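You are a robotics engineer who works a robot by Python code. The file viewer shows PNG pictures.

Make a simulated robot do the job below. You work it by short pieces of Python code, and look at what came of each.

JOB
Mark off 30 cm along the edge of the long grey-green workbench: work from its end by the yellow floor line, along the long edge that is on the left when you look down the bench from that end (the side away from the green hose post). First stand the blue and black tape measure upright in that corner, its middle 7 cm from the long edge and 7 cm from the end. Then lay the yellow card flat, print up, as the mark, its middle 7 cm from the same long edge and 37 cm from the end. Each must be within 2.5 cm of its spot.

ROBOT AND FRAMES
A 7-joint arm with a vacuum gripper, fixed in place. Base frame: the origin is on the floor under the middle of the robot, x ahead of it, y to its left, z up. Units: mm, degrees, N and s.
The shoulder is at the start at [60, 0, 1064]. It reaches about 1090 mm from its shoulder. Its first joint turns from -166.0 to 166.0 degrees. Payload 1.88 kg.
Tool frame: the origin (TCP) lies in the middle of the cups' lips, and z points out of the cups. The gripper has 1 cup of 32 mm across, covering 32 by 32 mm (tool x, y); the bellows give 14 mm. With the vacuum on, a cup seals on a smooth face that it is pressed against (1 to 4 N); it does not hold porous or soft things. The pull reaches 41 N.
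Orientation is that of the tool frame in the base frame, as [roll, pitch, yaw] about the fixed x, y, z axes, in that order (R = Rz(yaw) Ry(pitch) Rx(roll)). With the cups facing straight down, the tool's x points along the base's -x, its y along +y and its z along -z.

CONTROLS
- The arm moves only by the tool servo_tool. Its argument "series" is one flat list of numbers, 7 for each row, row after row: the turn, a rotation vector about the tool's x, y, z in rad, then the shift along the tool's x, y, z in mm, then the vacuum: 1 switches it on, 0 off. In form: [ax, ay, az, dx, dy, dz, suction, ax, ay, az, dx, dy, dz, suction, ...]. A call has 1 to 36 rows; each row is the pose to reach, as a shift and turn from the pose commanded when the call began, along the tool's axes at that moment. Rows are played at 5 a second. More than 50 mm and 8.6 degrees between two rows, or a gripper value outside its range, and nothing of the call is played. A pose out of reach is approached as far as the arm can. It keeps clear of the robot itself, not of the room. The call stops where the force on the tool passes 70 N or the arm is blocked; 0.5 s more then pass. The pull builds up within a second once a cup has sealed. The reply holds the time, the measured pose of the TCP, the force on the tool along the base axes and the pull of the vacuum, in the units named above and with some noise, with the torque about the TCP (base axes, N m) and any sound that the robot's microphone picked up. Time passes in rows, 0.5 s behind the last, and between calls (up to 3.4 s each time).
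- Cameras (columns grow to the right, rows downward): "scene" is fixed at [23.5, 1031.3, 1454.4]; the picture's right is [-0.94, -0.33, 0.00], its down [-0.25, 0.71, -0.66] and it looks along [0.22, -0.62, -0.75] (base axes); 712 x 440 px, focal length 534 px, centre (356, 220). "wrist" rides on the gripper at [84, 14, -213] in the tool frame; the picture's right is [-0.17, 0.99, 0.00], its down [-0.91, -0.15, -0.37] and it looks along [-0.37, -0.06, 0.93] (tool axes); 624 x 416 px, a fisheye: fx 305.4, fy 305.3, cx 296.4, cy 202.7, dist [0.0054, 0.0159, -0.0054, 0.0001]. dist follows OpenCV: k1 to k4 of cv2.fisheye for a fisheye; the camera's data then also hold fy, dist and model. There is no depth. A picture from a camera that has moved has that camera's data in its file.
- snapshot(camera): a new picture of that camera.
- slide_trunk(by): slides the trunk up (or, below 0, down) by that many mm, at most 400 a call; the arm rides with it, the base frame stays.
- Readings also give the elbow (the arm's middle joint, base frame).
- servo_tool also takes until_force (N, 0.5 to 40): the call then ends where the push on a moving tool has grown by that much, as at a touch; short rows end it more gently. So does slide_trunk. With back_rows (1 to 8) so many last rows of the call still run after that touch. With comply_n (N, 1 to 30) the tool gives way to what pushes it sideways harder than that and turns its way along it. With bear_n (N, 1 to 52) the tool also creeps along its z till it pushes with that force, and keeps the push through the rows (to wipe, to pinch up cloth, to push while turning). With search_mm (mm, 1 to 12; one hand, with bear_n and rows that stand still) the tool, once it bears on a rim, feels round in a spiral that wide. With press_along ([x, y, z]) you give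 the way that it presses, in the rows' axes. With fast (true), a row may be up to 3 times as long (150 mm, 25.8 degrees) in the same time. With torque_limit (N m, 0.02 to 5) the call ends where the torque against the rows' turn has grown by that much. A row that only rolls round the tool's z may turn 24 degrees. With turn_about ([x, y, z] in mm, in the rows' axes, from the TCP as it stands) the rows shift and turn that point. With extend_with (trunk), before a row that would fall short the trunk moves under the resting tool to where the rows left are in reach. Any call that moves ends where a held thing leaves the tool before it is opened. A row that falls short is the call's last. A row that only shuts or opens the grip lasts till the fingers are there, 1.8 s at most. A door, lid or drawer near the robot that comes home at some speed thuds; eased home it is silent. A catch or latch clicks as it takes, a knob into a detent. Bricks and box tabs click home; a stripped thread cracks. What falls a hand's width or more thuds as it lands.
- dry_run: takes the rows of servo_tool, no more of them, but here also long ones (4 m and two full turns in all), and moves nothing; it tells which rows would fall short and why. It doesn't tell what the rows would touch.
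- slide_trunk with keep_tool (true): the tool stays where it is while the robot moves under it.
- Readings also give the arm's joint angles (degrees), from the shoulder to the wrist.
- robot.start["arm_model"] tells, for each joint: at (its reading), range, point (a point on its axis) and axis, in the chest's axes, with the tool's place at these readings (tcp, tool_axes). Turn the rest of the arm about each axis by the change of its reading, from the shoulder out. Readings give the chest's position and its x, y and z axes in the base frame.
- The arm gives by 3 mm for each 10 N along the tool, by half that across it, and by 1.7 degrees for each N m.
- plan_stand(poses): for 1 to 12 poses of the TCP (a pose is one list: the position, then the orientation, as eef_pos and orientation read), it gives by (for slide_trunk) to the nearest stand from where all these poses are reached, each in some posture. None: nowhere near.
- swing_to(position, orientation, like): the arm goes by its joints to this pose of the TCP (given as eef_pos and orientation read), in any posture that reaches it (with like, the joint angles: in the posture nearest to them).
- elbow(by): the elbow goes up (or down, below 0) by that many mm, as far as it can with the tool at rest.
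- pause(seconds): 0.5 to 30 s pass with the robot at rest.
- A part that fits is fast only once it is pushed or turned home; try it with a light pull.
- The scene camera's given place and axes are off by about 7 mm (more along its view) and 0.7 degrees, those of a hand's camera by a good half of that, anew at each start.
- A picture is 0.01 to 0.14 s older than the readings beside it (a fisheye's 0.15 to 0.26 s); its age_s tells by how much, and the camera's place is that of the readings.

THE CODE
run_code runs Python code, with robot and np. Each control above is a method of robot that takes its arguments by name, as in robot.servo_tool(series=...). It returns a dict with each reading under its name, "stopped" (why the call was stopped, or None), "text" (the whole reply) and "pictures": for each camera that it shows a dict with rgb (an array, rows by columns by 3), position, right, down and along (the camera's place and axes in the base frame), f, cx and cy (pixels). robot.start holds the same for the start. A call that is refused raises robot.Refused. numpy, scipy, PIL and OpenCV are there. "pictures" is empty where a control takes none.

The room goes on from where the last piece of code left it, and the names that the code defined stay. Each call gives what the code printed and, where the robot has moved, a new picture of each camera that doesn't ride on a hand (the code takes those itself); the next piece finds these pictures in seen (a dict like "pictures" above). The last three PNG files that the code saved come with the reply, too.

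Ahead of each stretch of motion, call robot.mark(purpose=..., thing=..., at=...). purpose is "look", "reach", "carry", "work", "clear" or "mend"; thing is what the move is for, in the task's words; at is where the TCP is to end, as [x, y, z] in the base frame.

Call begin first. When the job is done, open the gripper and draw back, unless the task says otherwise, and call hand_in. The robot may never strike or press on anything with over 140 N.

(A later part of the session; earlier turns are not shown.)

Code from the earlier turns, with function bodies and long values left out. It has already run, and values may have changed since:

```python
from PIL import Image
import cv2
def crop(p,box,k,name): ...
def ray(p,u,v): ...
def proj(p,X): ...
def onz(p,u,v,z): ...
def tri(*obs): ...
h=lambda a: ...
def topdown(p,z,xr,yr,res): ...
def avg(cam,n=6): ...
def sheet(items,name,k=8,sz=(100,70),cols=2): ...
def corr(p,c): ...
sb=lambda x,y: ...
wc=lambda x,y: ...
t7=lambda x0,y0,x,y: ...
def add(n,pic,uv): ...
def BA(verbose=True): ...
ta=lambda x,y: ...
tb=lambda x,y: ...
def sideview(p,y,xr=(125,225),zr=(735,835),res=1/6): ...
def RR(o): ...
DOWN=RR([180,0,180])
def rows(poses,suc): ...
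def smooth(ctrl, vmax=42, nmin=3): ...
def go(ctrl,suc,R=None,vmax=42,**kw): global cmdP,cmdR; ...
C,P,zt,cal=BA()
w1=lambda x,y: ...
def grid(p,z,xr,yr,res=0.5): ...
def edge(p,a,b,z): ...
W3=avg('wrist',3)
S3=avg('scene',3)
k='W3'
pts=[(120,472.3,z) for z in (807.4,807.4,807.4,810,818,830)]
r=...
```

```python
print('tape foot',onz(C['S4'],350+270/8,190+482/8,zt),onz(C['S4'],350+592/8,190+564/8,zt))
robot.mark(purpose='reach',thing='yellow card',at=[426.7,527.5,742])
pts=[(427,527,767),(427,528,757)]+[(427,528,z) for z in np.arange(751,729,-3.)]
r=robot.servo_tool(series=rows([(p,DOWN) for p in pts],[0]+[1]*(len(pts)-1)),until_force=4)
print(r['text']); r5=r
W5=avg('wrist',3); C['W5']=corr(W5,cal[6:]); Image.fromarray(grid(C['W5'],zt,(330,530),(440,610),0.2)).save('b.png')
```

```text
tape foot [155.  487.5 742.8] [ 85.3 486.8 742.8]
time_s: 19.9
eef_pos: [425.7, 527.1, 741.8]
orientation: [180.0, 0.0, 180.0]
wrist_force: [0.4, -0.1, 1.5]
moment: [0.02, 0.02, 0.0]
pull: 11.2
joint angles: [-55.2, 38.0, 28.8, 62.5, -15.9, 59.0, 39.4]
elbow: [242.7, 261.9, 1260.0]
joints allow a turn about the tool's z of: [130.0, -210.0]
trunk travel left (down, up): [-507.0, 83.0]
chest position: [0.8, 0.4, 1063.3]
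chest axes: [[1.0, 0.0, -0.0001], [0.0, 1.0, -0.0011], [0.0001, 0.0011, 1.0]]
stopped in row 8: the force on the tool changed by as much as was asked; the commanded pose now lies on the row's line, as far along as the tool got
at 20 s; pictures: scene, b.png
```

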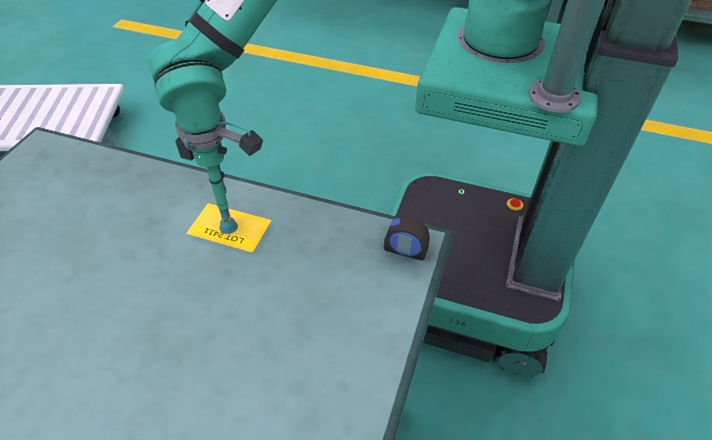

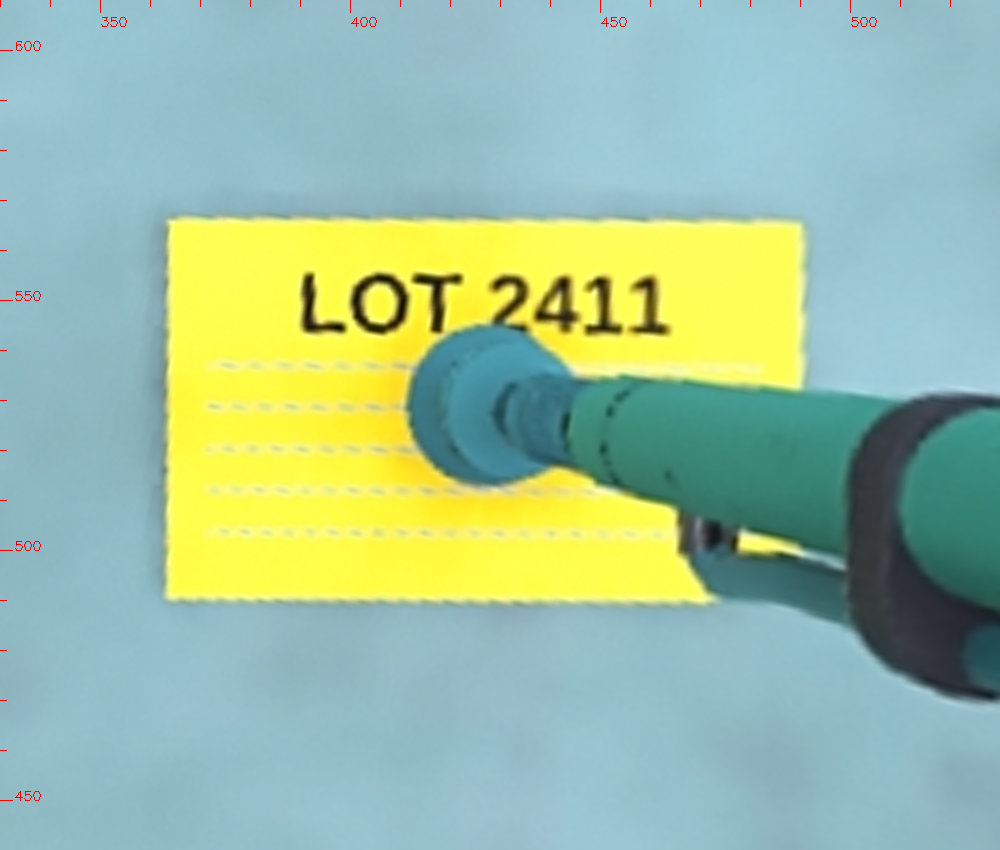

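```python
cmdP=np.array([427,528,741.8])
robot.mark(purpose='carry',thing='yellow card',at=[123,772,742])
r=go([(427,528,805),(400,550,810),(130,766,810),(123,772,800),(123,772,760)],1,vmax=38)
W6=avg('wrist',3); C['W6']=corr(W6,cal[6:]); k='W6'
Image.fromarray(W6['rgb']).resize((1248,832),Image.LANCZOS).save('a.png')
Image.fromarray(grid(C['W6'],r['eef_pos'][2]+1,(20,220),(690,860),0.2)).save('b.png')
print(edge(C[k],(35,700),(85,700),zt),edge(C[k],(35,840),(85,840),zt))
```

```text
time_s: 23.7
eef_pos: [123.9, 771.7, 760.2]
orientation: [179.8, -0.1, 180.0]
wrist_force: [0.6, 0.1, 0.2]
moment: [0.02, 0.0, 0.03]
pull: 11.1
joint angles: [-85.3, 72.5, 5.1, 27.1, -26.3, 89.3, 59.0]
elbow: [90.1, 387.5, 1125.6]
joints allow a turn about the tool's z of: [120.0, -230.0]
trunk travel left (down, up): [-507.0, 83.0]
chest position: [0.3, 2.2, 1063.6]
chest axes: [[1.0, 0.0, 0.0003], [0.0, 1.0, -0.0015], [-0.0003, 0.0015, 1.0]]
(array([ 52.8, 700. ]), array([ 67.2, 700. ])) (array([ 53.1, 840. ]), array([ 67.7, 840. ]))
at 24 s; pictures: scene, a.png, b.png
```

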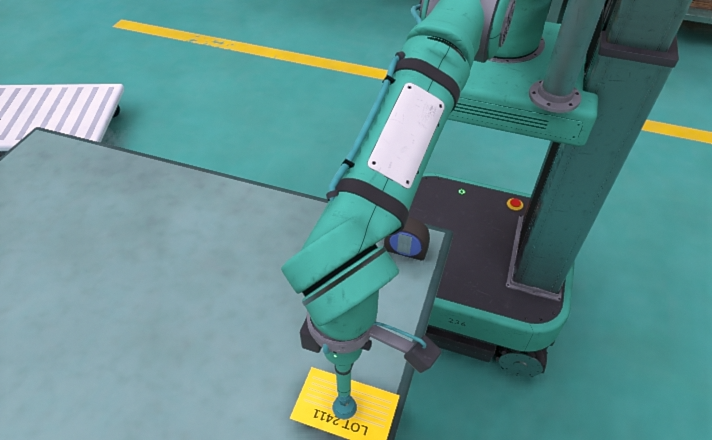

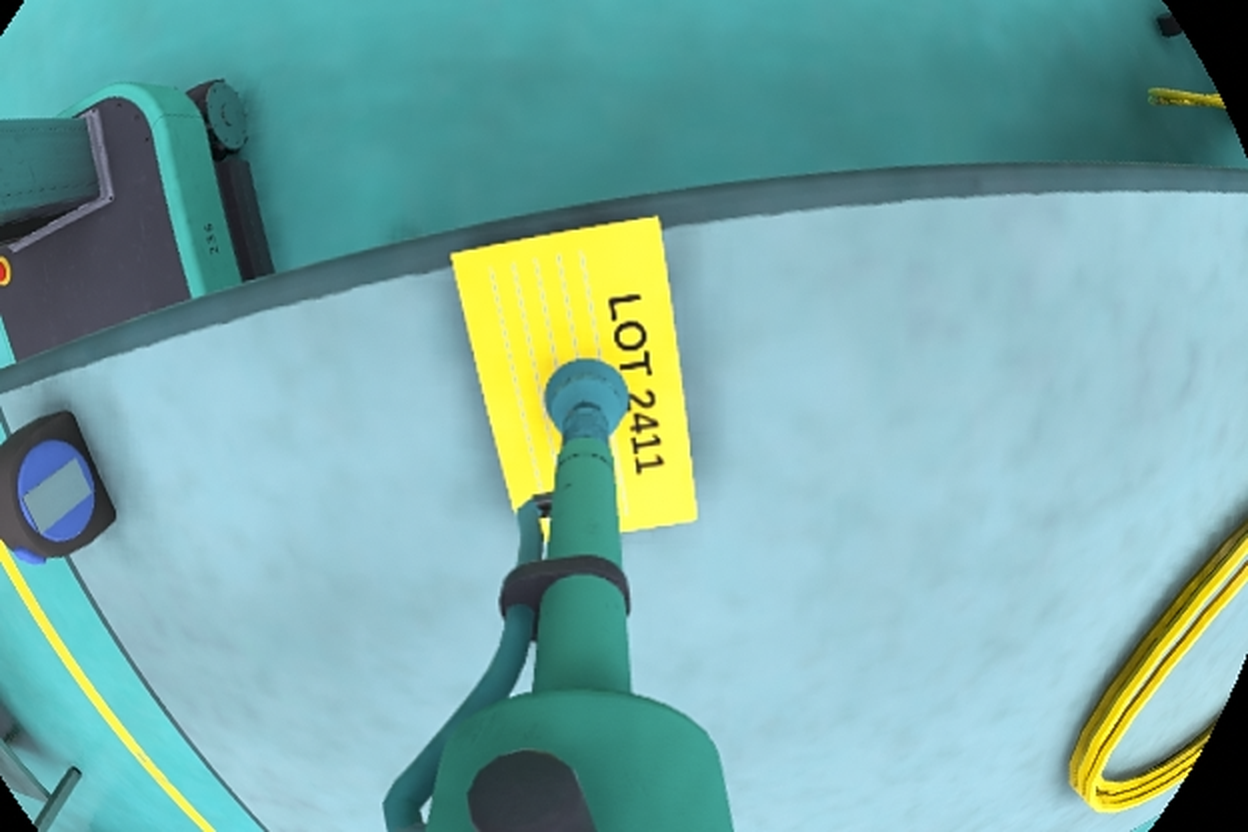

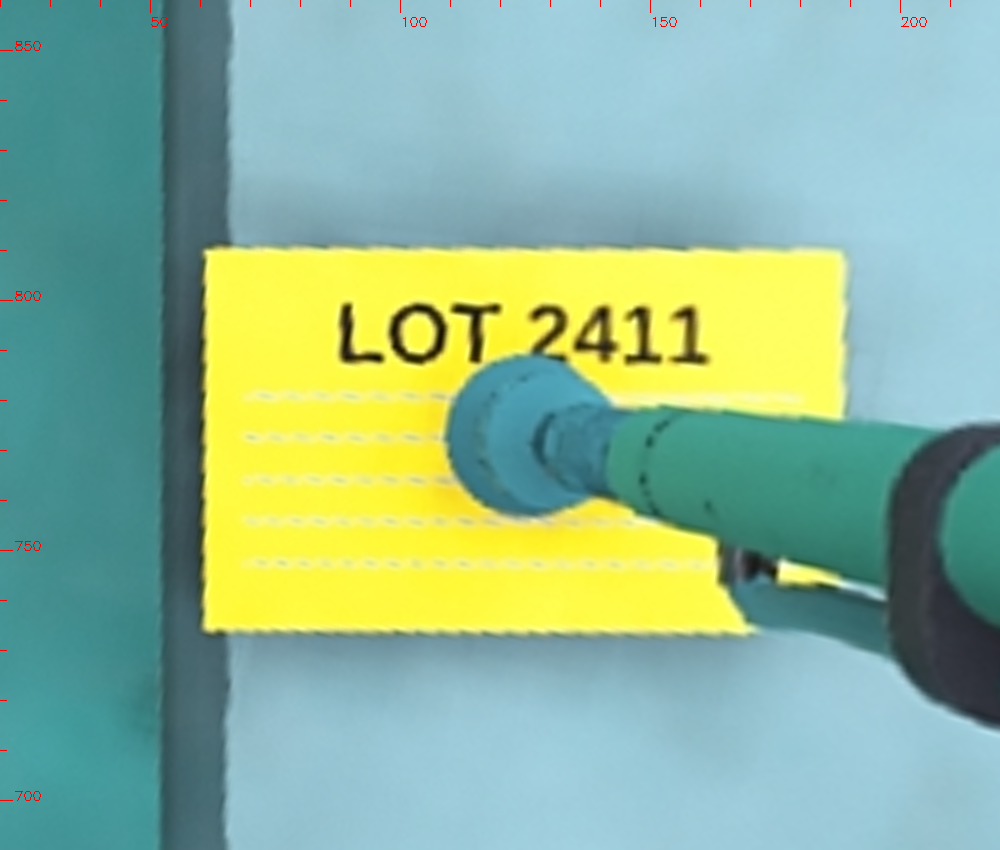

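```python
robot.mark(purpose='carry',thing='yellow card',at=[122,772.5,742])
pts=[(122,772.5,z) for z in (754,749,745,742,740,738,736)]
r=robot.servo_tool(series=rows([(p,DOWN) for p in pts],1),until_force=3); print(r['text'])
z=r['eef_pos'][2]
if z<744.5:
    cmdP=np.array([122,772.5,z if r['stopped'] else 736.])
    robot.mark(purpose='clear',thing='yellow card',at=[122,720,900])
    pts=[(122,772.5,z)]*3+[(122,772.5,z+3),(122,772.5,z+12),(122,771,z+32),(122,764,z+65),(122,750,z+100),(122,735,z+130),(122,724,892),(122,720,900)]
    r=robot.servo_tool(series=rows([(p,DOWN) for p in pts],0)); print(r['text']); cmdP=np.array(pts[-1],float)
    W7=avg('wrist',4); S7=avg('scene',4); C['W7']=corr(W7,cal[6:]); C['S7']=corr(S7,cal[:6])
    Image.fromarray(W7['rgb']).resize((1248,832),Image.LANCZOS).save('a.png')
    Image.fromarray(np.hstack([grid(C[k],zt,(20,260),(380,860)) for k in ('S7','W7')])).save('b.png')
    k='W7'; print('card x',edge(C[k],(40,740),(210,740),zt),'card y',edge(C[k],(75,715),(75,830),zt),'edge',edge(C[k],(35,700),(85,700),zt))
```

```text
time_s: 25.4
eef_pos: [122.8, 771.7, 741.9]
orientation: [179.8, -0.1, 180.0]
wrist_force: [-0.9, 0.7, 1.0]
moment: [-0.03, -0.02, 0.0]
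pull: 11.1
joint angles: [-85.3, 74.3, 5.1, 26.2, -25.8, 88.1, 59.5]
elbow: [90.4, 391.7, 1114.4]
joints allow a turn about the tool's z of: [110.0, -230.0]
trunk travel left (down, up): [-507.0, 83.0]
chest position: [0.2, 2.2, 1063.6]
chest axes: [[1.0, 0.0, 0.0004], [0.0, 1.0, -0.0015], [-0.0004, 0.0015, 1.0]]
stopped in row 6: the force on the tool changed by as much as was asked; the commanded pose now lies on the row's line, as far along as the tool got
time_s: 28.5
eef_pos: [122.6, 718.3, 898.9]
orientation: [179.8, 0.0, 180.0]
wrist_force: [-0.3, 0.0, -0.1]
moment: [0.01, 0.03, 0.01]
pull: 0.1
joint angles: [-85.0, 47.8, 11.4, 45.2, -26.5, 89.7, 58.6]
elbow: [87.2, 334.4, 1266.6]
joints allow a turn about the tool's z of: [110.0, -230.0]
trunk travel left (down, up): [-507.0, 83.0]
chest position: [0.3, 2.5, 1063.5]
chest axes: [[1.0, 0.0, 0.0003], [0.0, 1.0, -0.0018], [-0.0003, 0.0018, 1.0]]
card x (array([188.6, 740. ]), array([ 60.5, 740. ])) card y (array([ 75. , 809.8]), array([ 75. , 732.3])) edge (array([ 51.8, 700. ]), array([ 66.2, 700. ]))
at 29 s; pictures: scene, a.png, b.png
```

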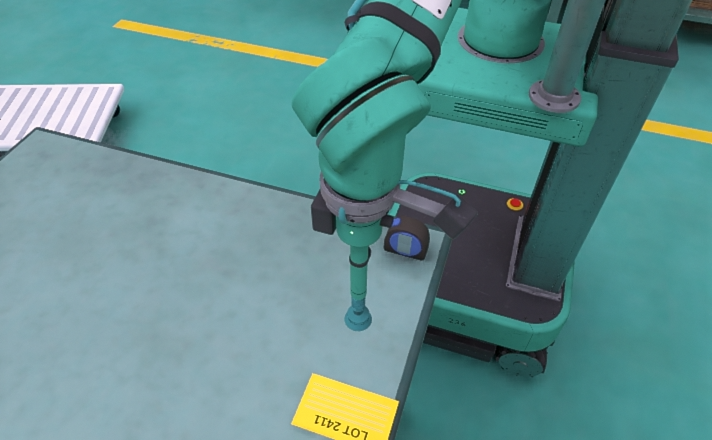

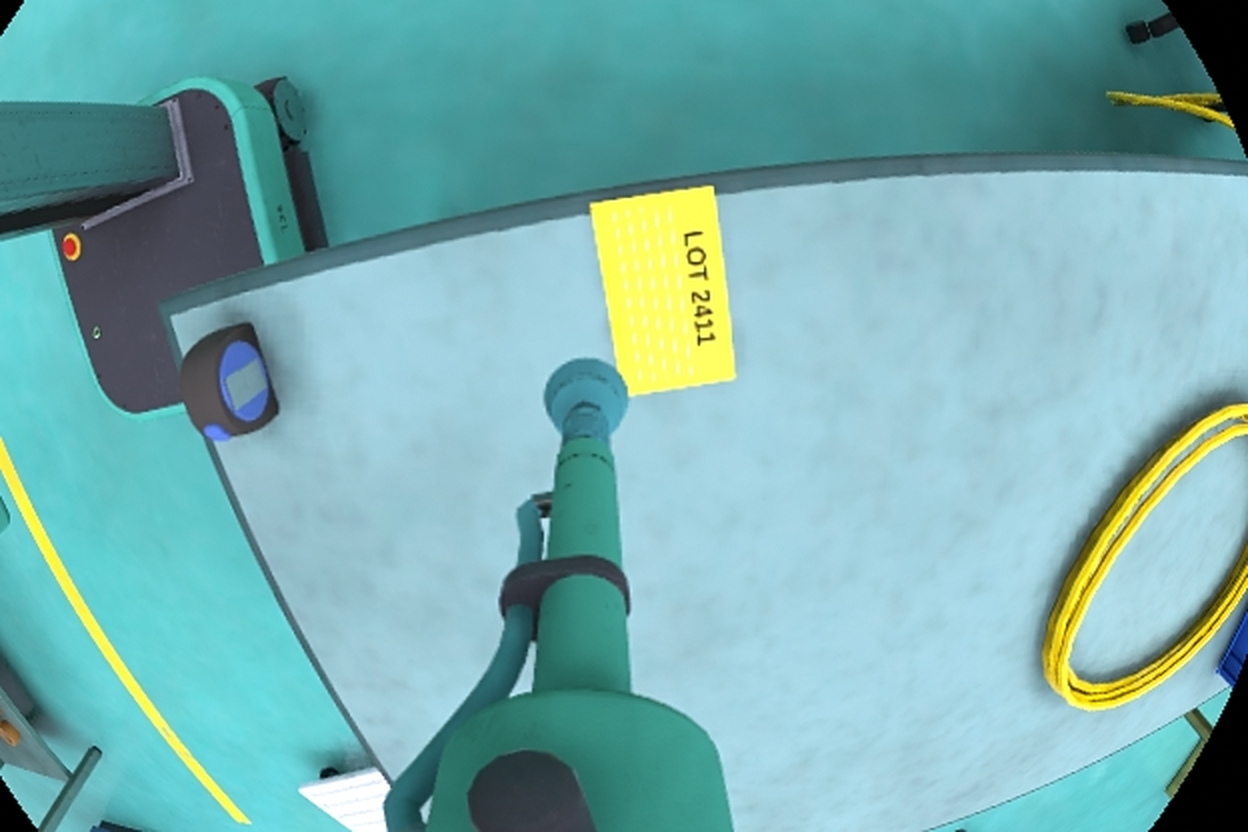

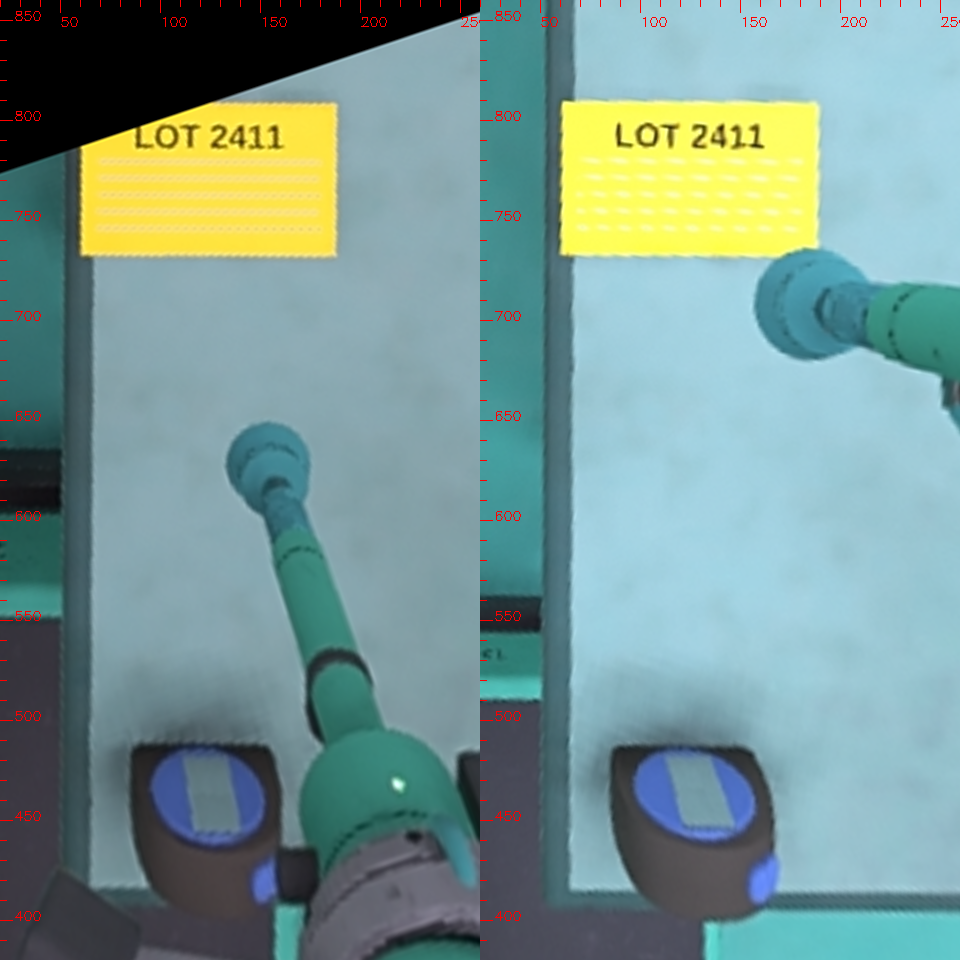

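```python
def persp(p,d,f=420,W=1200,H=500):
    d=np.array(d,float); d/=np.linalg.norm(d); rt=np.cross(d,[0,0,1]); rt/=np.linalg.norm(rt); dn=np.cross(d,rt)
    U,V=np.meshgrid(np.arange(W)-W/2,np.arange(H)-H/2)
    X=p['position']+f*d+U[...,None]*rt+V[...,None]*dn; uv=(proj(p,X)-0.5).astype(np.float32)
    return cv2.remap(p['rgb'],uv[...,0],uv[...,1],cv2.INTER_CUBIC)
Image.fromarray(np.vstack([persp(C['W0'],[0.4,1,-0.75],f=600),persp(C['W7'],[0.4,1,-0.75],f=600)])).save('a.png')
print('yellow thing',tri((C['W0'],1162/2,125/2),(C['W7'],1108/2,96/2),(C['W1'],1127/2,66/2)))
print('green post foot dirs',onz(C['W0'],1205/2,668/2,0),onz(C['W7'],1192/2,713/2,0))
```

```text
yellow thing (array([ -27.2, 1630.6,  293.4]), [1.97592178391013, 1.2442133646820155, 1.2704663708131172])
green post foot dirs [2444.7 3206.4    0. ] [2758.6 3453.7    0. ]
at 29 s; pictures: a.png
```

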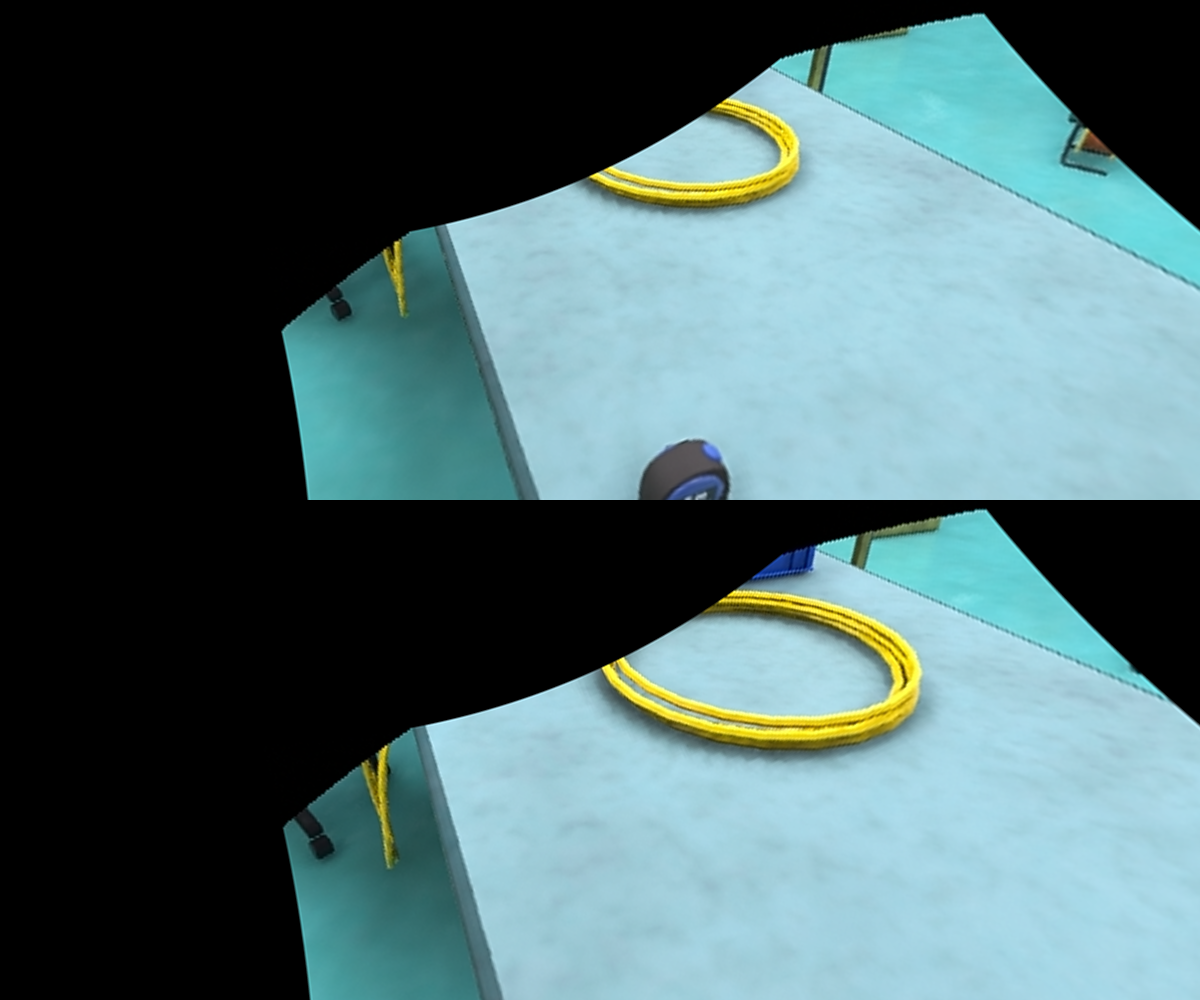

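Request:
hand_in()

```text
Handed in.
```

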